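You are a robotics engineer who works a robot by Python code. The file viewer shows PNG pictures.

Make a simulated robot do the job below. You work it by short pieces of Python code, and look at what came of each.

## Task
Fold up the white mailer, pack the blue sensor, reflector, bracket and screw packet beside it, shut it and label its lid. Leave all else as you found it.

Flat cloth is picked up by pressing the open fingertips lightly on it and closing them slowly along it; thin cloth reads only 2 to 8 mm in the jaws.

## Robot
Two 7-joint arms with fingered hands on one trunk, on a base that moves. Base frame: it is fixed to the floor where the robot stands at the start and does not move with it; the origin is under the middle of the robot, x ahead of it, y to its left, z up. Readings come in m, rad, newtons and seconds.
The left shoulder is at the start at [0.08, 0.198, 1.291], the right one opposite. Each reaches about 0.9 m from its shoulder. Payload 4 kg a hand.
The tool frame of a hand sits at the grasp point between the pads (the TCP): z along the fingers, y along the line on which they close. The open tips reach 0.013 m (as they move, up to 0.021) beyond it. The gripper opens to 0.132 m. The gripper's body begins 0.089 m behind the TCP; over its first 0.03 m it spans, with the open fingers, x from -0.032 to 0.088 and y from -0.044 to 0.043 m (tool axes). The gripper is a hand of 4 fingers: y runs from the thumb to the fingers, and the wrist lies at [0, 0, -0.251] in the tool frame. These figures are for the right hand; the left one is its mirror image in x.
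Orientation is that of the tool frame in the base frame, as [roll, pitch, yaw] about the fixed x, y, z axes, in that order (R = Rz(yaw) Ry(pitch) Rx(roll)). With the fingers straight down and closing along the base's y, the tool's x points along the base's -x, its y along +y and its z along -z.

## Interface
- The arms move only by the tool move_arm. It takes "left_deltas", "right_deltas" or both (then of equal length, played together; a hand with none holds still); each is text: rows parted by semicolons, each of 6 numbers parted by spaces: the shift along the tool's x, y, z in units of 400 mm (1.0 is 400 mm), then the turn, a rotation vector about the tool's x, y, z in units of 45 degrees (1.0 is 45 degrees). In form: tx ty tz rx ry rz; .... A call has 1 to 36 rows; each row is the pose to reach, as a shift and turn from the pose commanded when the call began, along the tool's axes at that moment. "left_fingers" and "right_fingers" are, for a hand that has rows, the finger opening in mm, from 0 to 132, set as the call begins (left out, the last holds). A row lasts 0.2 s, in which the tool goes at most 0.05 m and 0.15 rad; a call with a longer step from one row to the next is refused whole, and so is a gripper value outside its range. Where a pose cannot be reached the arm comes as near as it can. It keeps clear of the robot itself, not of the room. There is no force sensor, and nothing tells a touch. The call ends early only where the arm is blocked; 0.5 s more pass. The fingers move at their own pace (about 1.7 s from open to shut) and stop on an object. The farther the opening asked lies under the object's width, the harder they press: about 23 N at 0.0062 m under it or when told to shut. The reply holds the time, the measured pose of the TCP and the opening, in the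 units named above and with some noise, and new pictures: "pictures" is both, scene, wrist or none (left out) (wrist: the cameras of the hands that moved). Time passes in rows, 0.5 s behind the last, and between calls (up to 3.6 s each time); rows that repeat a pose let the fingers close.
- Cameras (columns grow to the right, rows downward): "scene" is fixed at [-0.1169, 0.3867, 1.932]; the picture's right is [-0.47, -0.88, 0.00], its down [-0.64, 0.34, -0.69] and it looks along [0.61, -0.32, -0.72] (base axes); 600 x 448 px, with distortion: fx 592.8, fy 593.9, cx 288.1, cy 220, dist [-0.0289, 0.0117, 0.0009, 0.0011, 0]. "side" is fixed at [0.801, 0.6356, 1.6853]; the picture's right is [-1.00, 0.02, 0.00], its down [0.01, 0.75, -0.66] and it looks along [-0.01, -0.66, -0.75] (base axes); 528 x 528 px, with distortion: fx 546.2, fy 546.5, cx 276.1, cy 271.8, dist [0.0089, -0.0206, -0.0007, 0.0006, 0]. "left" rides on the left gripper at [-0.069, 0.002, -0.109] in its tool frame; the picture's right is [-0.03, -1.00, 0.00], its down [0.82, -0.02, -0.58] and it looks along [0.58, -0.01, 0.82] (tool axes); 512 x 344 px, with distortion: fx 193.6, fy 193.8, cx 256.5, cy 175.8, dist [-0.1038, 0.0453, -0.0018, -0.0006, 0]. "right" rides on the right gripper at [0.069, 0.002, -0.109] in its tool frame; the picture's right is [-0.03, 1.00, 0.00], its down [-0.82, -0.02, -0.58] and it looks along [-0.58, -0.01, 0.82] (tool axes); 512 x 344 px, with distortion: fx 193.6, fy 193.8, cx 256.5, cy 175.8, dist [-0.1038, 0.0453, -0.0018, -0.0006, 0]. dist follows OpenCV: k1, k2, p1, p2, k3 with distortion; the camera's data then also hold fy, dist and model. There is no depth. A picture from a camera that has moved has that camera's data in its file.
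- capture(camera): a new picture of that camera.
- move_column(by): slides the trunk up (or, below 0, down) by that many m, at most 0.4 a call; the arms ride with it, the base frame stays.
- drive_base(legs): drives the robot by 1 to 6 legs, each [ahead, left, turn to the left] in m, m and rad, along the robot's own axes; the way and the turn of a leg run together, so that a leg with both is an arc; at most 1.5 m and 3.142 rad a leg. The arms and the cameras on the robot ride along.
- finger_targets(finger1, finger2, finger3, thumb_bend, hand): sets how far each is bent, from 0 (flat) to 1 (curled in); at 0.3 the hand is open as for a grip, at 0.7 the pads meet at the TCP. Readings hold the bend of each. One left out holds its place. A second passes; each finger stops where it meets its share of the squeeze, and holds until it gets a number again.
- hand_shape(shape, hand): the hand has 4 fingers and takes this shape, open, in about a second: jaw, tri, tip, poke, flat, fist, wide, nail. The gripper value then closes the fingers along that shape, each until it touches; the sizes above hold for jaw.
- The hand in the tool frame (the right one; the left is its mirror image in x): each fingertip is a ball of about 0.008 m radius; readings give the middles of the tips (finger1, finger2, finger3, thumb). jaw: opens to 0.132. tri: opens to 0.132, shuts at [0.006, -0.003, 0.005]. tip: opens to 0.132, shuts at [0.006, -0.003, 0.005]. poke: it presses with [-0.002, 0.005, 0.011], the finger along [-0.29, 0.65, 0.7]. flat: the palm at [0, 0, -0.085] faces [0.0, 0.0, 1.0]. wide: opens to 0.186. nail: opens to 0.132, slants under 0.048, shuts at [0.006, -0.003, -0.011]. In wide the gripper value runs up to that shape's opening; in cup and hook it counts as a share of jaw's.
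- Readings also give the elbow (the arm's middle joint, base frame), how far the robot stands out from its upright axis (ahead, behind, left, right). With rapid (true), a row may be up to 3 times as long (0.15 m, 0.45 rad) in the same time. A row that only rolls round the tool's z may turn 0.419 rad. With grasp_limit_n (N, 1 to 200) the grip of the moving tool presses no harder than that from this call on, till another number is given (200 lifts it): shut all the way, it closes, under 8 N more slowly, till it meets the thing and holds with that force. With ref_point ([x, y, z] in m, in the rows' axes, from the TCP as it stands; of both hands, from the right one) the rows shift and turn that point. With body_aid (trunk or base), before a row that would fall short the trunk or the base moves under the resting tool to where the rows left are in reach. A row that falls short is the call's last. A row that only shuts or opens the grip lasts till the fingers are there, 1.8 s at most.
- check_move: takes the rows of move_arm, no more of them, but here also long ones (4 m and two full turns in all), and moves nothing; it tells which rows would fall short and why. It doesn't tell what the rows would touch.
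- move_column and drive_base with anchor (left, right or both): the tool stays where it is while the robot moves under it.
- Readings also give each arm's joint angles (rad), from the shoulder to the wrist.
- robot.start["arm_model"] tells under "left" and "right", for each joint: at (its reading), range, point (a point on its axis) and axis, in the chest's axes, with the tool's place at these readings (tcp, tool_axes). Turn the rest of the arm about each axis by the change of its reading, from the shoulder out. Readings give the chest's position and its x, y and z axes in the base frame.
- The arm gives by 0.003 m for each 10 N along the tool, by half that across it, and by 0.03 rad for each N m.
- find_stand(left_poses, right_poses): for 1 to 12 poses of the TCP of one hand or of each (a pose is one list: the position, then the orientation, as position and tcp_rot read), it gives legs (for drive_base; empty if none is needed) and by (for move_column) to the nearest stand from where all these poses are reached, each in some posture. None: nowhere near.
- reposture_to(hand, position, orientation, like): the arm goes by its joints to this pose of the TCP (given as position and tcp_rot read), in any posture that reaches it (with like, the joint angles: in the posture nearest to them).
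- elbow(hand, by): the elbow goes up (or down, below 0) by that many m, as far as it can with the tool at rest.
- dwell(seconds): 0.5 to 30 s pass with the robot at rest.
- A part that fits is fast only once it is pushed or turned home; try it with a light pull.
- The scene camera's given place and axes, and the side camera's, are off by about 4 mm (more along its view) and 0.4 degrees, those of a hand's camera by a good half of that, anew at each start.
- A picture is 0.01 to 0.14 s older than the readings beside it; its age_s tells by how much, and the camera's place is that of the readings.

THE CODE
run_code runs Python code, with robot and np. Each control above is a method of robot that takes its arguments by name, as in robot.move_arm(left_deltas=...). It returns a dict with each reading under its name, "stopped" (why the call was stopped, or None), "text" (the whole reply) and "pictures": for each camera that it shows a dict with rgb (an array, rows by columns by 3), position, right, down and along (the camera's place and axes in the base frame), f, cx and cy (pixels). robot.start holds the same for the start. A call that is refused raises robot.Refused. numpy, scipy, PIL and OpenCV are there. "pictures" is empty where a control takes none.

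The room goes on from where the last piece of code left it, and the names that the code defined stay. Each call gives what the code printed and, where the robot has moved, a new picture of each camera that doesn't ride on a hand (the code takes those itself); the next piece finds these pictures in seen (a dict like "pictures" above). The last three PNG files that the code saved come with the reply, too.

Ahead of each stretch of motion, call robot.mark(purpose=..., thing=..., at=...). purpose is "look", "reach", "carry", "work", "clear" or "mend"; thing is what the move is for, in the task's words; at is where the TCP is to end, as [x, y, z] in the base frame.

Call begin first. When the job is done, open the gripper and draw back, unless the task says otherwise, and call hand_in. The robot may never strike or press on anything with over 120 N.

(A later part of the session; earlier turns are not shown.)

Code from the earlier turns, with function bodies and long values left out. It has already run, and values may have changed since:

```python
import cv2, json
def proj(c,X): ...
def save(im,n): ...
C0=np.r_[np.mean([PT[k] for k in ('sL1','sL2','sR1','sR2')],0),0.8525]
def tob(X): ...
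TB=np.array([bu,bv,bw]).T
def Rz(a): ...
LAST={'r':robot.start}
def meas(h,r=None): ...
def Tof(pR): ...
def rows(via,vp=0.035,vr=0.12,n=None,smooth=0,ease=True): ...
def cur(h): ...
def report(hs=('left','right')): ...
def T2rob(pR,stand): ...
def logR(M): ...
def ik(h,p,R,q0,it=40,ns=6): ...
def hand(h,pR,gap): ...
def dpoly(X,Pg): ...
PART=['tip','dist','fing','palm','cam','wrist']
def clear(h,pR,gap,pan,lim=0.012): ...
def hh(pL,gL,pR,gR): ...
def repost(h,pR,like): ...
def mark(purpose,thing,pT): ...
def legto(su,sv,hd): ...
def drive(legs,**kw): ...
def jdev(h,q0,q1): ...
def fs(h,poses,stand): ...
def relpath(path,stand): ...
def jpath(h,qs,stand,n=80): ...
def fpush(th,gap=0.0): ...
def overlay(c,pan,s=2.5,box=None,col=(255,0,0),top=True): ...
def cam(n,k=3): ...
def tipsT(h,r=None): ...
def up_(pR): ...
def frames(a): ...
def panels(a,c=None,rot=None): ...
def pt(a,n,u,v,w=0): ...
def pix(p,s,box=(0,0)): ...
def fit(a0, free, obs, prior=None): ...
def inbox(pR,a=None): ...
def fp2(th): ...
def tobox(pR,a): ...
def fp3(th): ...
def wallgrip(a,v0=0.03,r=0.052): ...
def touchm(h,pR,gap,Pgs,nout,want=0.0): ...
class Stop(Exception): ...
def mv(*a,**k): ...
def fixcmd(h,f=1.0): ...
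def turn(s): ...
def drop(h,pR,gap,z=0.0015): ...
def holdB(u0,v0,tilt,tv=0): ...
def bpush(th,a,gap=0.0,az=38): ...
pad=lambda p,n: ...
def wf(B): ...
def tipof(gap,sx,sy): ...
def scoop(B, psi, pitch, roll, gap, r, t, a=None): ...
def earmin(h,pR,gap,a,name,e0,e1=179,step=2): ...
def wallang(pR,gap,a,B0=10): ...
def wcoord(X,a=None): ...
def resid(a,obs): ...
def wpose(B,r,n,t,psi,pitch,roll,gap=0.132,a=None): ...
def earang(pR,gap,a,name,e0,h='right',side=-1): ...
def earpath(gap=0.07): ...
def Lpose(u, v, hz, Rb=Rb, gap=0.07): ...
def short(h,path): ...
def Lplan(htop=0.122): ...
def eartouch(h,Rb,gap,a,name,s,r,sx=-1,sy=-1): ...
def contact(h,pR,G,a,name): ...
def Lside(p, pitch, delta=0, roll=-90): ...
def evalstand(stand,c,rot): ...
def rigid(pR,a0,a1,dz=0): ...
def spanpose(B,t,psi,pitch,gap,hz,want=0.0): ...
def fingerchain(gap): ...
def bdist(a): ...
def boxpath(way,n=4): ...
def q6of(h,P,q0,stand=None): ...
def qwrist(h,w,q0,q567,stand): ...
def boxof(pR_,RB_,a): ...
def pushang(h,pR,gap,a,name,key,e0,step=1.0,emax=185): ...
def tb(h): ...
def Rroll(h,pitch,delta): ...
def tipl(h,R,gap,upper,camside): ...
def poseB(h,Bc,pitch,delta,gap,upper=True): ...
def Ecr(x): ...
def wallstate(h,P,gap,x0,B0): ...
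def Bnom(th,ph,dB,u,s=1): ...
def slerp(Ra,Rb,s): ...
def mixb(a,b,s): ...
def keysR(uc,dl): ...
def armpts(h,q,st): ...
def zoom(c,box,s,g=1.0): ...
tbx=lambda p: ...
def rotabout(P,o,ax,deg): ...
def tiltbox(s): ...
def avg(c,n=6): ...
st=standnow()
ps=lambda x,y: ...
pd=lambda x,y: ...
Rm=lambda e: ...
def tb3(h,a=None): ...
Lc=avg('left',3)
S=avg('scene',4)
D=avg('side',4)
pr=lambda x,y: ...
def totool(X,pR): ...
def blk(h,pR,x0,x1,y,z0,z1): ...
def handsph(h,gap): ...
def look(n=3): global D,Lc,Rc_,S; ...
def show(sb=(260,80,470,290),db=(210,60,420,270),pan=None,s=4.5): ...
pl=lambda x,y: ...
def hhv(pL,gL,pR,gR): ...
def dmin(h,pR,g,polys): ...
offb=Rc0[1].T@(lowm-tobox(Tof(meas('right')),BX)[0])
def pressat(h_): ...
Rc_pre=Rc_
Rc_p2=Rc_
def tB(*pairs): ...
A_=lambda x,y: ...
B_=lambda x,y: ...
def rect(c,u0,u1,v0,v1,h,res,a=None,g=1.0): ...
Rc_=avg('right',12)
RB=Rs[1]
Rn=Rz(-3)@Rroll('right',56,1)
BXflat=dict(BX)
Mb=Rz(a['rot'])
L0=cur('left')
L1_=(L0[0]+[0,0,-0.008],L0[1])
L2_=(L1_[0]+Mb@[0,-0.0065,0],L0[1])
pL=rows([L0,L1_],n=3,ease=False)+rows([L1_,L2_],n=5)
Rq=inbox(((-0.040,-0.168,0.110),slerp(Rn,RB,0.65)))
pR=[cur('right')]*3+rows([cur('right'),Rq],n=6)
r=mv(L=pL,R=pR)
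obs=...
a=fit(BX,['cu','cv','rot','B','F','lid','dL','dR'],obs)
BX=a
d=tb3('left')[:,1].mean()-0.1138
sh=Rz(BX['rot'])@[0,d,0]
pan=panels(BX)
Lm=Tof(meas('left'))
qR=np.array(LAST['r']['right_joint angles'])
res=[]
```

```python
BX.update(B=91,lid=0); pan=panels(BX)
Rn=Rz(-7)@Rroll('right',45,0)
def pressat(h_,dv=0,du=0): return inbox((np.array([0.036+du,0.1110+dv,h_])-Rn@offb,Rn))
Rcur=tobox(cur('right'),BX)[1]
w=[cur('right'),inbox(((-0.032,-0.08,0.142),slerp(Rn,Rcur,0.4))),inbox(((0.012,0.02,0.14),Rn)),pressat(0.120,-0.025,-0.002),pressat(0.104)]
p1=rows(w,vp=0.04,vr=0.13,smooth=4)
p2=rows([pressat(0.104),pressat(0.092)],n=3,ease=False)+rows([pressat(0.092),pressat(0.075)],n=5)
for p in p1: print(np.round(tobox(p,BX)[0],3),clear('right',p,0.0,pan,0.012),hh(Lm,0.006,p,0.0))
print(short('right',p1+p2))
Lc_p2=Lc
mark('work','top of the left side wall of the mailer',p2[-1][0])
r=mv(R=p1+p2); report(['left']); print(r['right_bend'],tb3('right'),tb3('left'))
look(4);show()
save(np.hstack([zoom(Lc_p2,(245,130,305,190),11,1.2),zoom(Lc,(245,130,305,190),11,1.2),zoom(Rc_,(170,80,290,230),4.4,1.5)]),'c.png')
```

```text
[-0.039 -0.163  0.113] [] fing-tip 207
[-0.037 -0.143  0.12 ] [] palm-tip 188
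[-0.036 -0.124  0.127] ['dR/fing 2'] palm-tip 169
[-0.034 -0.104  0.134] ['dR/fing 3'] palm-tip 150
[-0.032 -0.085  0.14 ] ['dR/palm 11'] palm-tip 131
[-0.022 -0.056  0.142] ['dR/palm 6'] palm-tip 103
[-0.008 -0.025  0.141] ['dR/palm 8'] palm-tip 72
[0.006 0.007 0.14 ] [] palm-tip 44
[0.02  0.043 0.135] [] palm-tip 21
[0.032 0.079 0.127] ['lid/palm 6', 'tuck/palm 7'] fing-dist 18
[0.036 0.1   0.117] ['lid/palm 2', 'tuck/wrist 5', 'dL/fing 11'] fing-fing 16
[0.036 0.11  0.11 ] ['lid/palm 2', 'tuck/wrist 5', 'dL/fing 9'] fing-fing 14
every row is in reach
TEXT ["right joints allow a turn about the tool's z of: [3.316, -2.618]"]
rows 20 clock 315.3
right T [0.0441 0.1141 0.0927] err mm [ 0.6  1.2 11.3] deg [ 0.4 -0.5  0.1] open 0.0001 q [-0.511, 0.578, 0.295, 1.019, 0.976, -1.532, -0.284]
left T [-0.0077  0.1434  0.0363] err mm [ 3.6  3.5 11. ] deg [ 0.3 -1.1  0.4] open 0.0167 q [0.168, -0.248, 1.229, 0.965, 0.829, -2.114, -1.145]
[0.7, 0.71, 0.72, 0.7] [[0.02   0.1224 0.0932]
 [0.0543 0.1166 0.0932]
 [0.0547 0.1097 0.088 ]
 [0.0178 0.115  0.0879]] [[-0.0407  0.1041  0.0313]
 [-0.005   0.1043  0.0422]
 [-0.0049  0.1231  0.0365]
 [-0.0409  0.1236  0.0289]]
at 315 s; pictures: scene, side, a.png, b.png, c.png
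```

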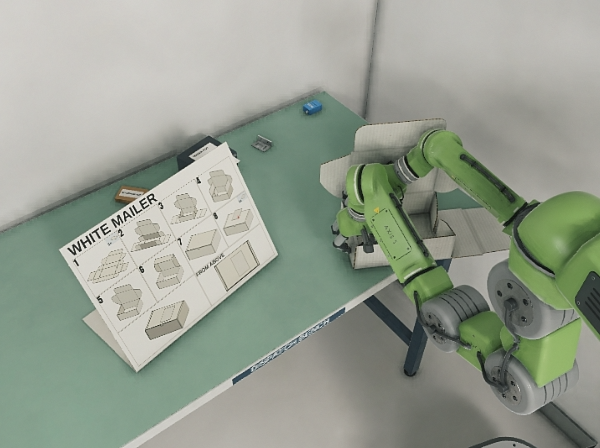

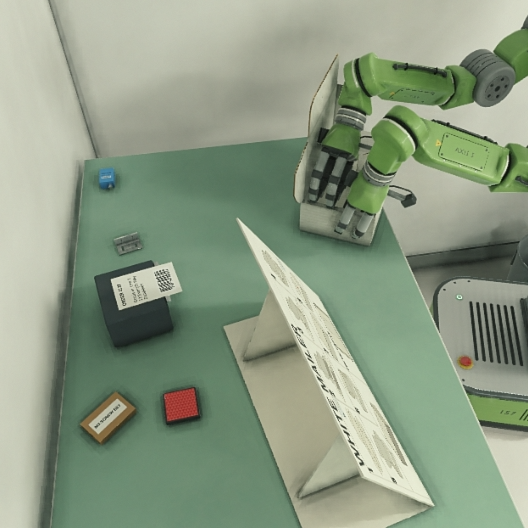

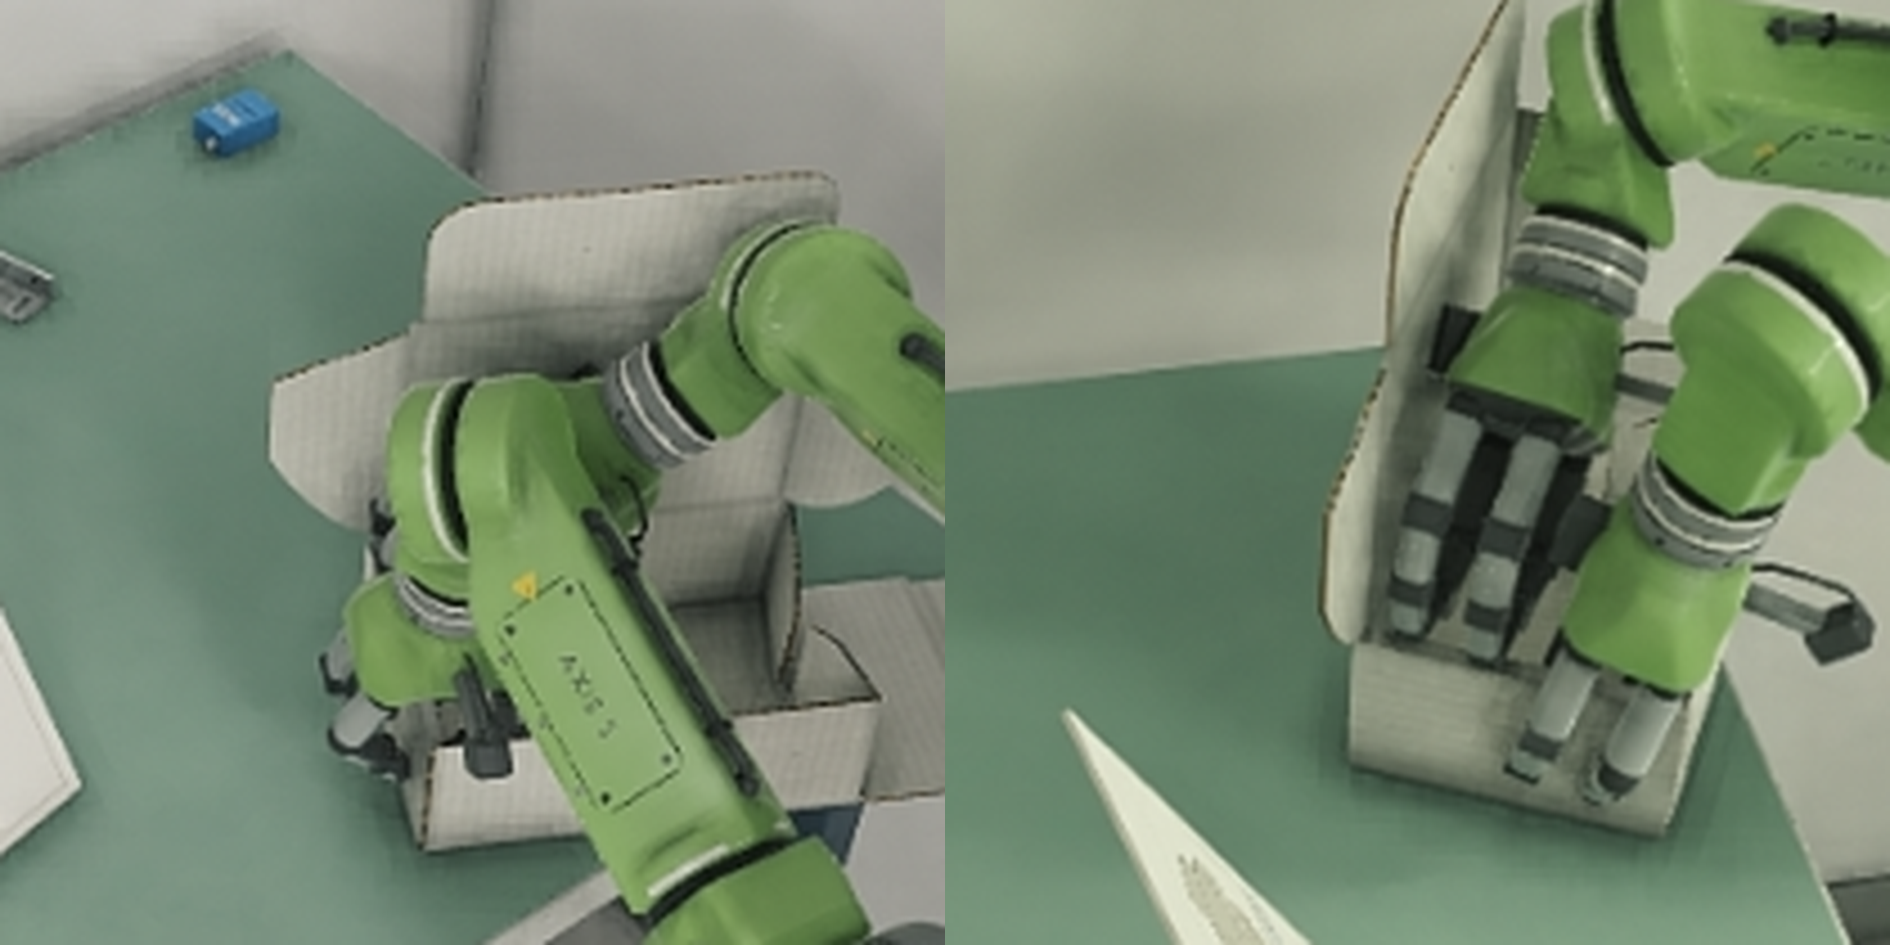

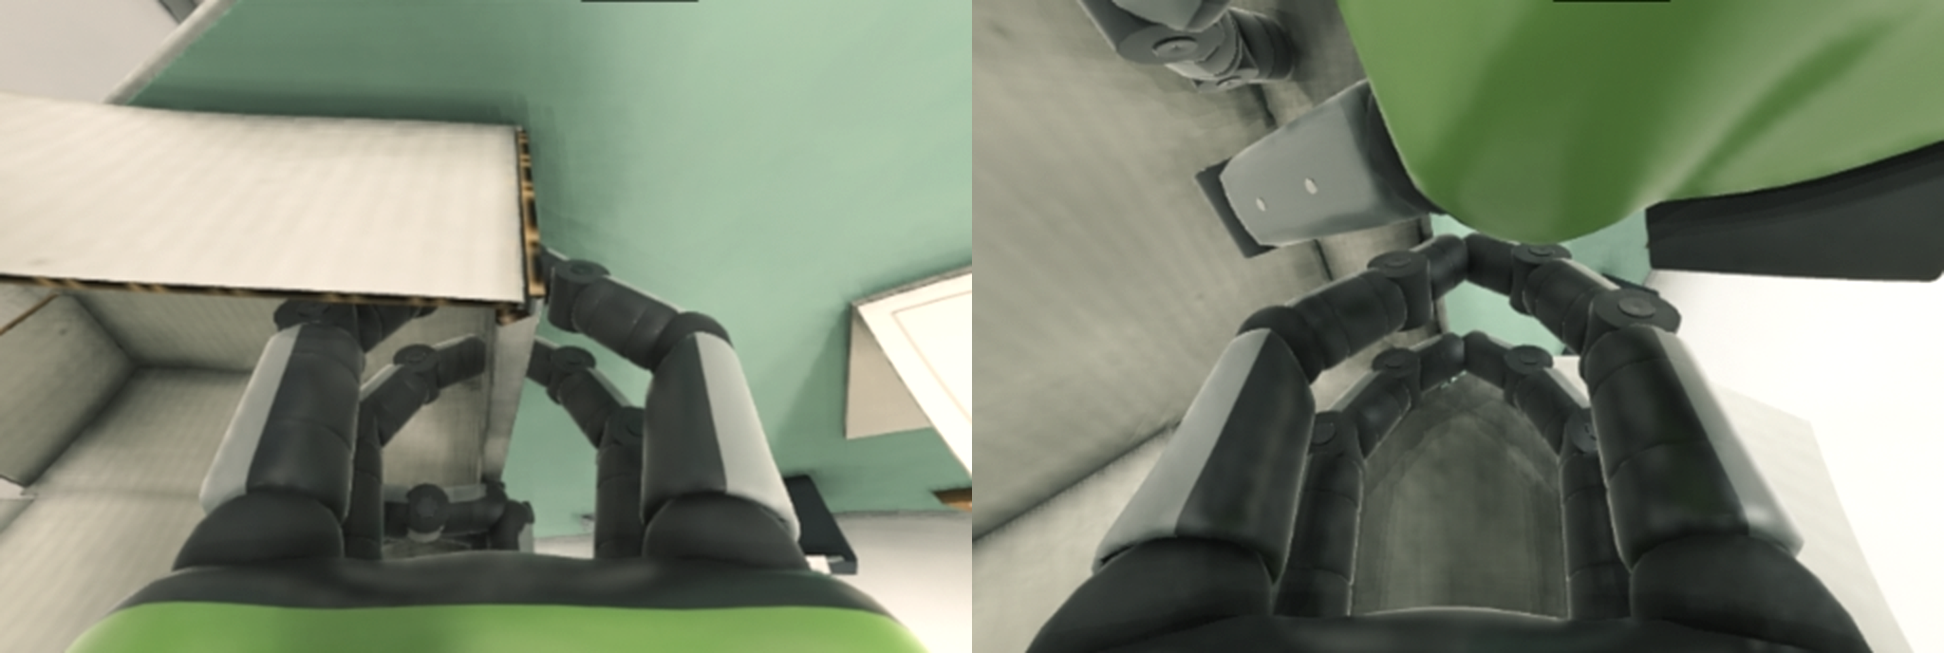

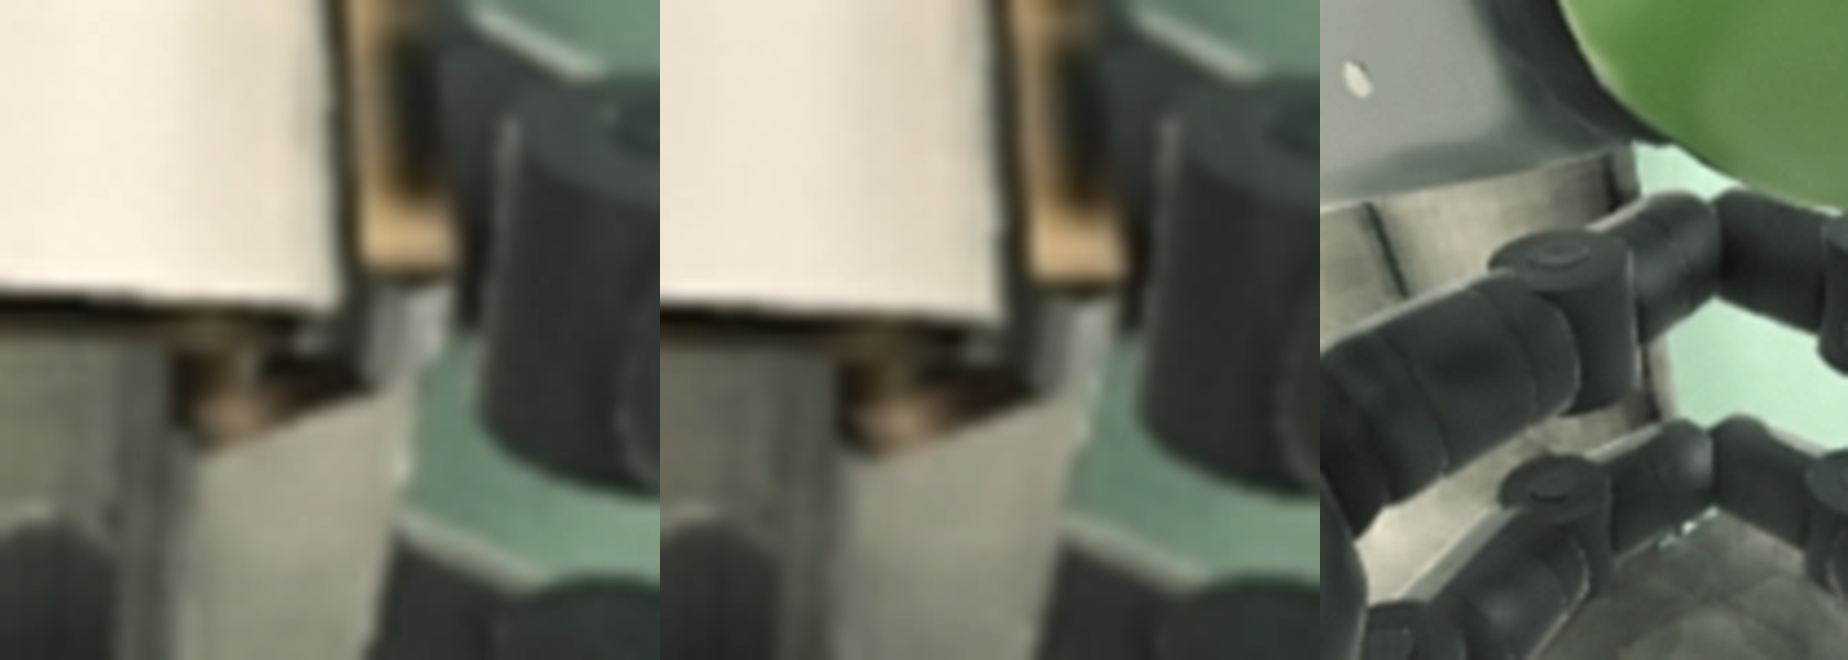

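```python
Rc_=avg('right',16)
print(tobox((tob(Rc_['position']),np.eye(3)),BX)[0])
im=rect(Rc_,-0.09,0.09,0.085,0.135,0.001,0.0001,g=1.6)
raw=rect(Rc_,-0.09,0.09,0.085,0.135,0.001,0.0001).astype(float).mean(2)
for k,v in enumerate(np.arange(0.135,0.0849,-0.005)): cv2.line(im,(0,k*50),(25,k*50),(255,0,0),1); cv2.putText(im,'%d'%round(v*1000),(28,k*50+5),0,0.5,(255,0,0))
save(im,'c.png')
for u in (-0.03,-0.025,0.025,0.03,0.035,0.04):
    c0=int((u+0.09)/0.0001); print(u,np.round(raw[190:360:5,c0-15:c0+15].mean(1)).astype(int))
save(np.hstack([zoom(Rc_,(125,25,185,85),13,1.8),zoom(Rc_,(160,110,220,170),13,1.6)]),'d.png')
```

```text
[-0.0409  0.04    0.1688]
-0.03 [ 96  97  99 100 100 101 101 102 102 102 102 101 100  97  94  91  88  87  85  83  79  74  71  70  67  56  42  34  33  36  41  45  49  56]
-0.025 [106 107 108 108 108 108 106 105 105 106 107 106 105 101  98  95  93  91  88  84  80  76  75  71  61  47  36  32  34  40  47  53  58  64]
0.025 [73 73 74 74 74 74 74 75 75 76 77 77 78 79 79 79 79 80 79 79 79 79 79 79 79 80 80 81 81 82 83 84 86 87]
0.03 [78 79 80 82 83 84 86 87 88 89 91 93 94 96 97 97 98 98 97 96 93 91 91 91 86 77 63 52 50 56 64 68 70 72]
0.035 [116 116 117 118 117 116 114 112 112 112 112 111 109 106 103 101  98  94  90  86  83  81  79  74  63  49  38  34  39  49  59  64  67  71]
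0.04 [117 116 116 116 115 114 112 111 110 108 106 104 101  98  95  93  90  88  85  82  78  75  72  67  59  48  38  34  40  50  60  66  69  71]
at 315 s; pictures: c.png, d.png
```

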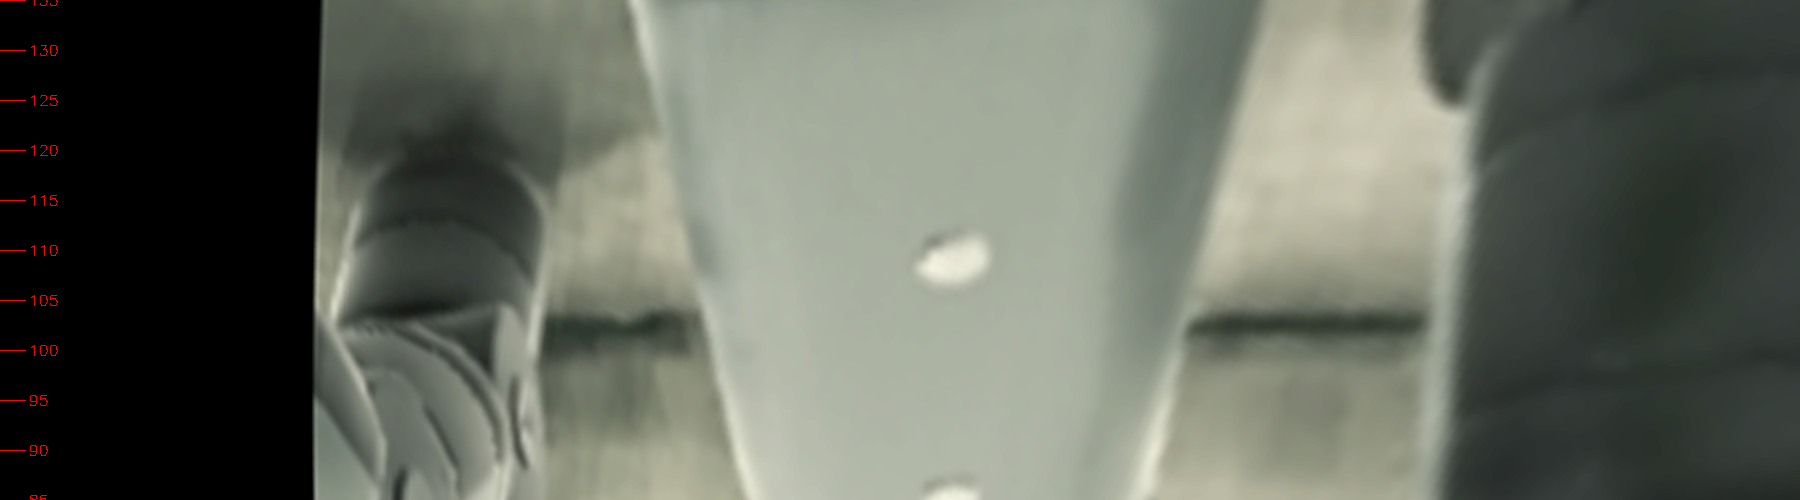

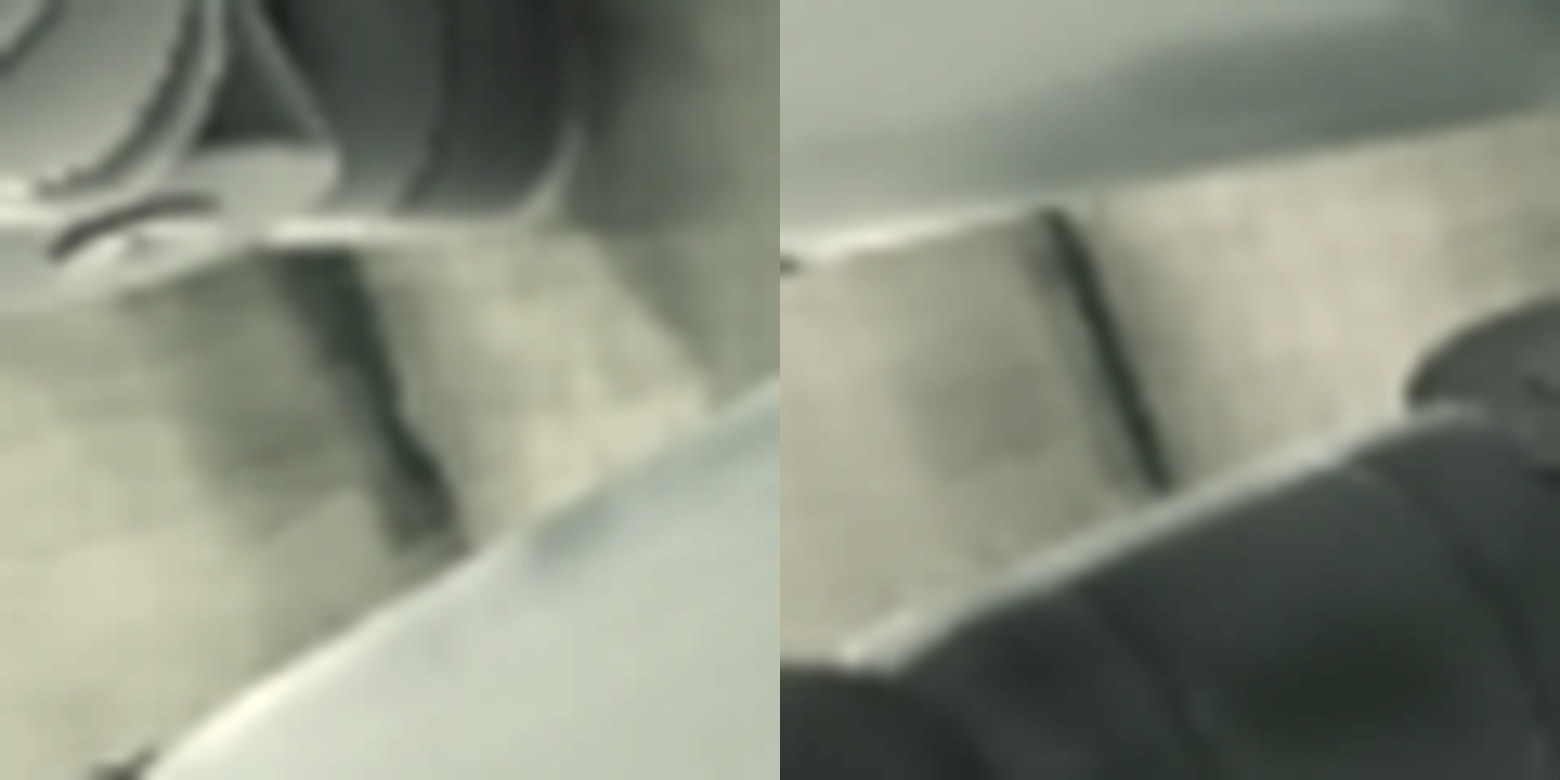

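```python
aS=dict(BXflat)
def rectv(c,u0,u1,h0,h1,v,res,a,g=1.0):
    us=np.arange(u0,u1,res); hs=np.arange(h1,h0,-res); U,H=np.meshgrid(us,hs)
    M=Rz(a['rot']); P=np.stack([U,np.full_like(U,v),H],-1).reshape(-1,3)@M.T+[a['cu'],a['cv'],0]
    q=proj(c,P@TB.T+C0).reshape(U.shape+(2,)).astype(np.float32)
    return np.clip(cv2.remap(c['rgb'],q[...,0],q[...,1],cv2.INTER_CUBIC).astype(float)*g,0,255).astype(np.uint8)
save(np.hstack([zoom(Rc_p2,(70,100,130,150),14,1.5),zoom(Rc_p2,(375,85,435,135),14,1.5)]),'c.png')
im=rectv(Rc_p2,-0.09,0.09,-0.005,0.095,-0.1145,0.0001,aS,1.5)
for k,v in enumerate(np.arange(0.095,-0.0051,-0.005)): cv2.line(im,(0,k*50),(25,k*50),(255,0,0),1); cv2.putText(im,'%d'%round(v*1000),(28,k*50+5),0,0.5,(255,0,0))
save(im,'d.png')
```

```text
at 315 s; pictures: c.png, d.png
```

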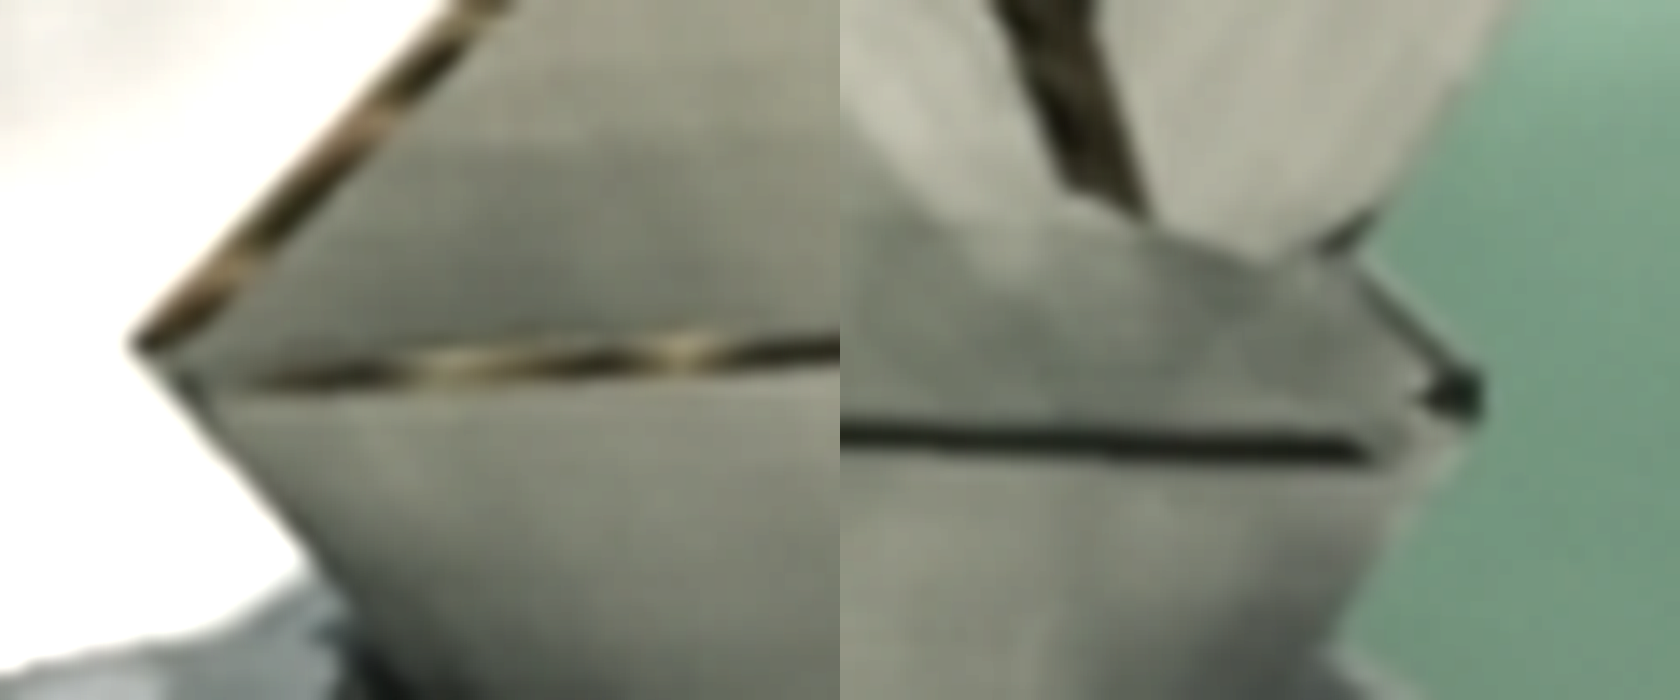

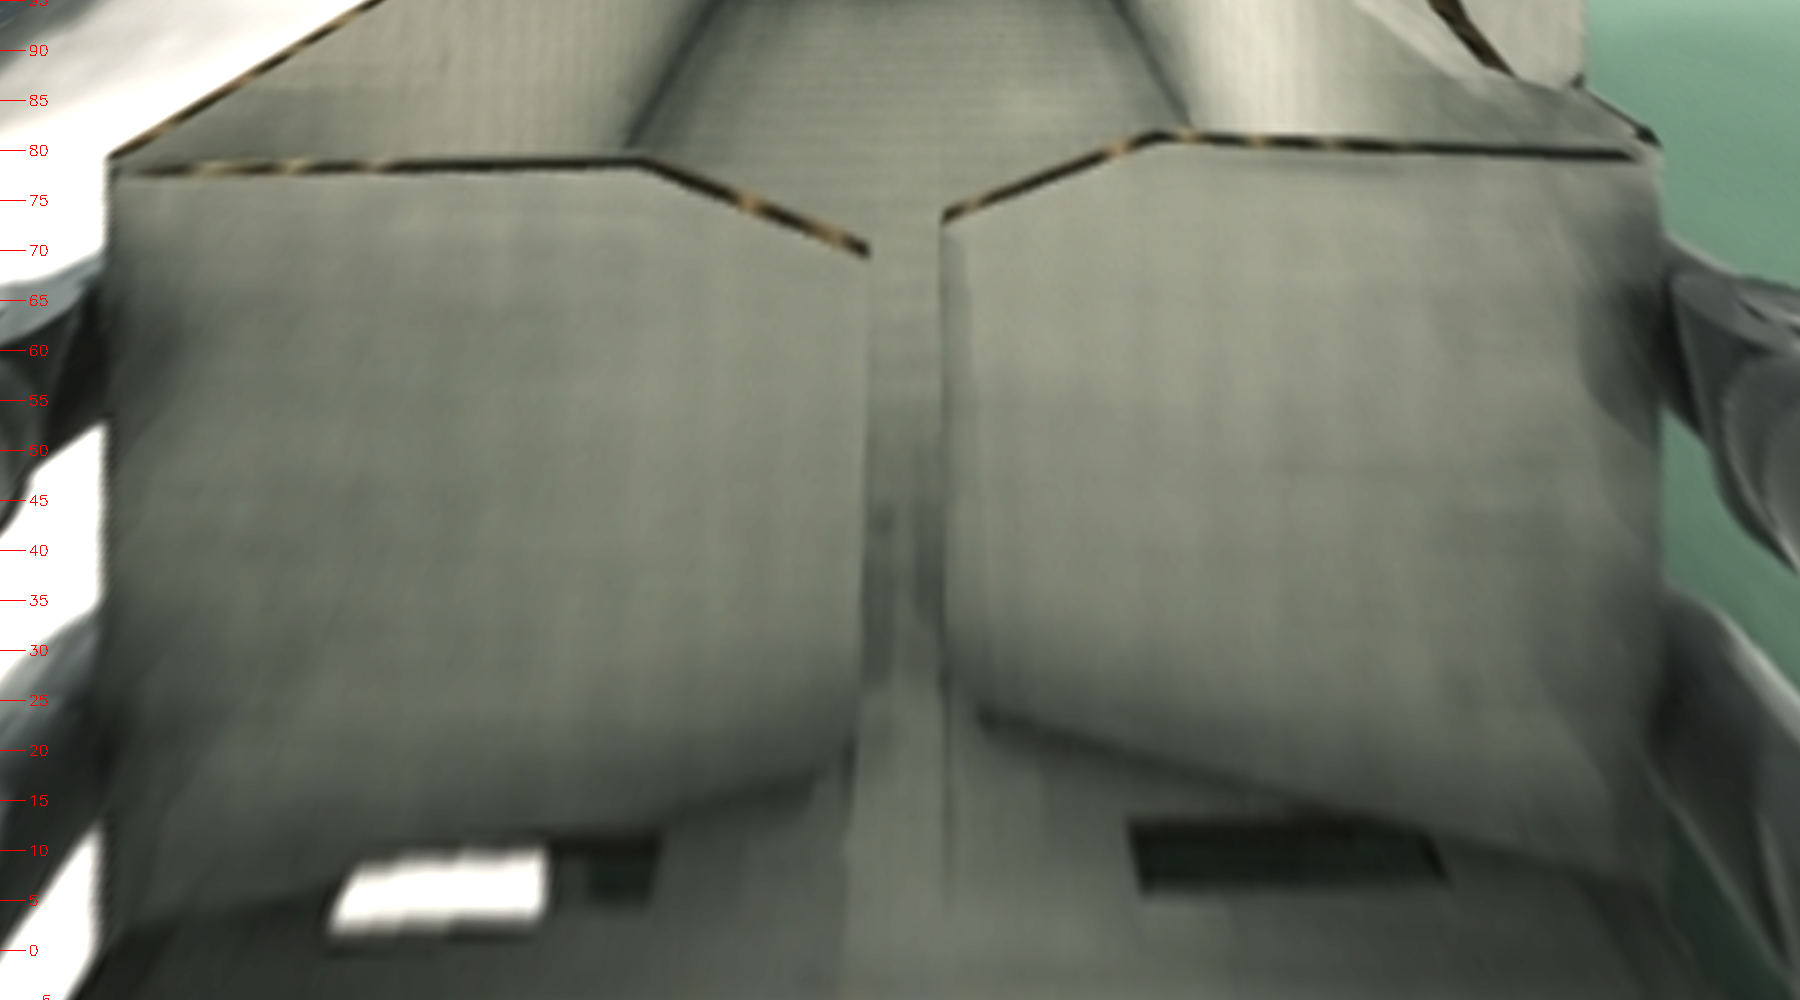

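```python
for c in (Rc_pre,Rc_p2):
    g=c['rgb'].astype(float).mean(2)
    for x in (222,228,248,258,276,282): print(x,np.round(g[66:82,x-1:x+2].mean(1)).astype(int))
    print()
print(np.round(Rc_p2['rgb'][196:210,305:310].astype(float).mean((1,2))))
```

```text
222 [59 57 53 49 46 44 44 42 32 20 27 38 43 47 50 57]
228 [58 56 56 51 46 44 44 41 31 23 36 43 49 52 56 63]
248 [67 65 60 54 51 50 41 33 36 39 42 48 55 59 63 68]
258 [65 63 57 52 50 49 36 33 37 41 45 53 60 64 70 73]
276 [62 58 52 48 46 48 40 22 27 44 49 55 60 67 71 75]
282 [60 56 51 47 45 46 36 24 30 44 48 54 58 64 67 70]

222 [42 43 41 36 33 33 35 32 23 21 35 39 43 46 49 53]
228 [50 48 45 40 39 40 40 33 23 26 41 45 49 52 54 59]
248 [61 59 54 50 48 46 34 35 37 39 41 46 53 57 60 64]
258 [62 58 52 47 46 43 29 34 39 42 46 54 59 64 68 72]
276 [58 54 49 46 46 46 31 23 35 48 52 58 63 69 72 78]
282 [57 52 48 45 46 45 27 25 37 48 51 57 61 66 67 73]

[44. 35. 36. 29. 16. 15. 16. 16. 24. 41. 45. 47. 49. 49.]
at 315 s; pictures: none, as the robot has not moved
```

```python
Lm=Tof(meas('left')); BX.update(B=92,F=92.3,lid=-1.5); pan=panels(BX); Mb=Rz(BX['rot'])
def touch(R_,v,h_,panel,sgn):
    lo,hi=0.0,0.09
    for _ in range(18):
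        m=(lo+hi)/2; p=inbox((np.array([sgn*m,v,h_]),R_))
        if dmin('right',p,0.0,[pan[panel]])-0.00135>0: lo=m
        else: hi=m
    p=inbox((np.array([sgn*lo,v,h_]),R_)); X,r_,k=hand('right',p,0.0); i=(dpoly(X,pan[panel])-r_).argmin()
    return sgn*lo,p,PART[int(k[i])],np.round(tobox((X[i],np.eye(3)),BX)[0],3)
others={k:pan[k] for k in ('lid','tuck','dR','dL','iL','base','eFR','eBR')}
for pit,az,de,v in [(50,-15,0,0.085),(55,-12,6,0.08),(55,-12,6,0.06),(60,-10,10,0.05),(60,-15,8,0.03),(50,-20,0,0.07)]:
    R_=Rz(az)@Rroll('right',pit,de); u,p,part,c=touch(R_,v,0.068,'B',1); print('B',pit,az,de,v,round(u,4),part,c,clear('right',p,0.0,others,0.01),hh(Lm,0.006,p,0.0))
for pit,az,de,v in [(55,0,0,0.03),(55,5,0,0.02),(50,0,-5,0.03),(50,0,0,0.035),(55,-12,6,0.02)]:
    R_=Rz(az)@Rroll('right',pit,de); u,p,part,c=touch(R_,v,0.068,'F',-1); print('F',pit,az,de,v,round(u,4),part,c,clear('right',p,0.0,others,0.01),hh(Lm,0.006,p,0.0))
```

```text
B 50 -15 0 0.085 0.0458 dist [0.065 0.089 0.077] ['lid/fing -1', 'iL/tip 3'] palm-cam 15
B 55 -12 6 0.08 0.0459 tip [0.066 0.084 0.07 ] ['lid/fing 0', 'iL/dist 7'] palm-cam 9
B 55 -12 6 0.06 0.0459 tip [0.066 0.064 0.07 ] ['lid/fing 0'] fing-tip 25
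B 60 -10 10 0.05 0.046 tip [0.066 0.054 0.07 ] ['lid/dist 1'] fing-fing 25
B 60 -15 8 0.03 0.0457 tip [0.066 0.033 0.07 ] ['lid/dist 1'] fing-fing 33
B 50 -20 0 0.07 0.0456 dist [0.065 0.072 0.077] ['lid/fing -1'] palm-cam 21
F 55 0 0 0.03 -0.045 fing [-0.063 -0.014  0.078] [] fing-dist 16
F 55 5 0 0.02 -0.0463 dist [-0.065  0.028  0.076] [] fing-fing 25
F 50 0 -5 0.03 -0.0469 tip [-0.065  0.038  0.071] [] fing-dist 18
F 50 0 0 0.035 -0.045 fing [-0.063 -0.017  0.077] [] fing-dist 12
F 55 -12 6 0.02 -0.0302 fing [-0.064 -0.03   0.084] [] fing-dist 20
at 315 s; pictures: none, as the robot has not moved
```

```python
D_pre=D; S_pre=S
RBp=Rz(-12)@Rroll('right',54,12)
uB,pB,part,c=touch(RBp,0.062,0.062,'B',1); print(uB,part,c,clear('right',pB,0.0,others,0.012))
Rc0=tobox(cur('right'),BX)
w=[cur('right'),inbox((Rc0[0]+[0,0,0.022],Rc0[1])),inbox(((0.034,0.082,0.098),slerp(Rc0[1],RBp,0.4))),inbox(((0.036,0.064,0.070),RBp)),inbox(((uB-0.003,0.062,0.062),RBp))]
p1=rows(w,vp=0.016,vr=0.08,smooth=2); pe=inbox(((uB+0.0045,0.062,0.062),RBp))
p1+=rows([w[-1],pe],n=4)
for p in p1: print(np.round(tobox(p,BX)[0],3),clear('right',p,0.0,pan,0.006),hh(Lm,0.006,p,0.0))
print(short('right',p1))
mark('mend','back wall of the mailer, out from under the side wall top',pe[0])
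r=mv(R=p1); report(['left']); print(tb3('right'))
look(4);show()
save(np.hstack([zoom(D_pre,(285,45,345,165),7),zoom(D,(285,45,345,165),7),zoom(Lc,(235,240,285,290),16.8,1.3)]),'c.png')
```

```text
0.04612266540527343 tip [0.066 0.065 0.066] ['lid/dist 2']
[0.036 0.11  0.089] ['lid/palm 1', 'tuck/wrist 5', 'eBL/tip 2', 'oL/tip -2', 'iL/tip -9'] fing-fing 10
[0.036 0.106 0.102] ['lid/palm 3', 'iL/tip 5'] fing-fing 12
[0.035 0.092 0.1  ] [] fing-fing 11
[0.034 0.08  0.094] [] fing-dist 12
[0.035 0.073 0.083] [] fing-tip 13
[0.036 0.066 0.072] [] palm-fing 14
[0.04  0.063 0.065] ['B/tip 6'] fing-fing 17
[0.043 0.062 0.062] ['B/tip 3', 'lid/dist 5'] fing-fing 19
[0.045 0.062 0.062] ['B/tip 2', 'lid/dist 3'] fing-fing 20
[0.048 0.062 0.062] ['B/tip -2', 'lid/dist 1'] palm-cam 21
[0.05  0.062 0.062] ['B/tip -3', 'lid/dist -1'] palm-cam 21
[0.051 0.062 0.062] ['B/tip -4', 'lid/dist -2'] palm-cam 21
every row is in reach
TEXT ["right joints allow a turn about the tool's z of: [3.142, -2.967]"]
rows 12 clock 318.0
right T [0.0299 0.0644 0.061 ] err mm [-0.9 -0.3 -1. ] deg [ 0.  -0.1  0.2] open 0.0001 q [-0.567, 0.417, 0.372, 1.162, 0.625, -1.564, -0.066]
left T [-0.0076  0.1433  0.0362] err mm [ 3.6  3.4 10.9] deg [ 0.3 -0.8  0.3] open 0.017 q [0.168, -0.253, 1.234, 0.969, 0.833, -2.119, -1.141]
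[[0.0366 0.0745 0.0572]
 [0.0686 0.0628 0.0632]
 [0.0681 0.0563 0.0587]
 [0.034  0.0665 0.0525]]
at 318 s; pictures: scene, side, a.png, b.png, c.png
```

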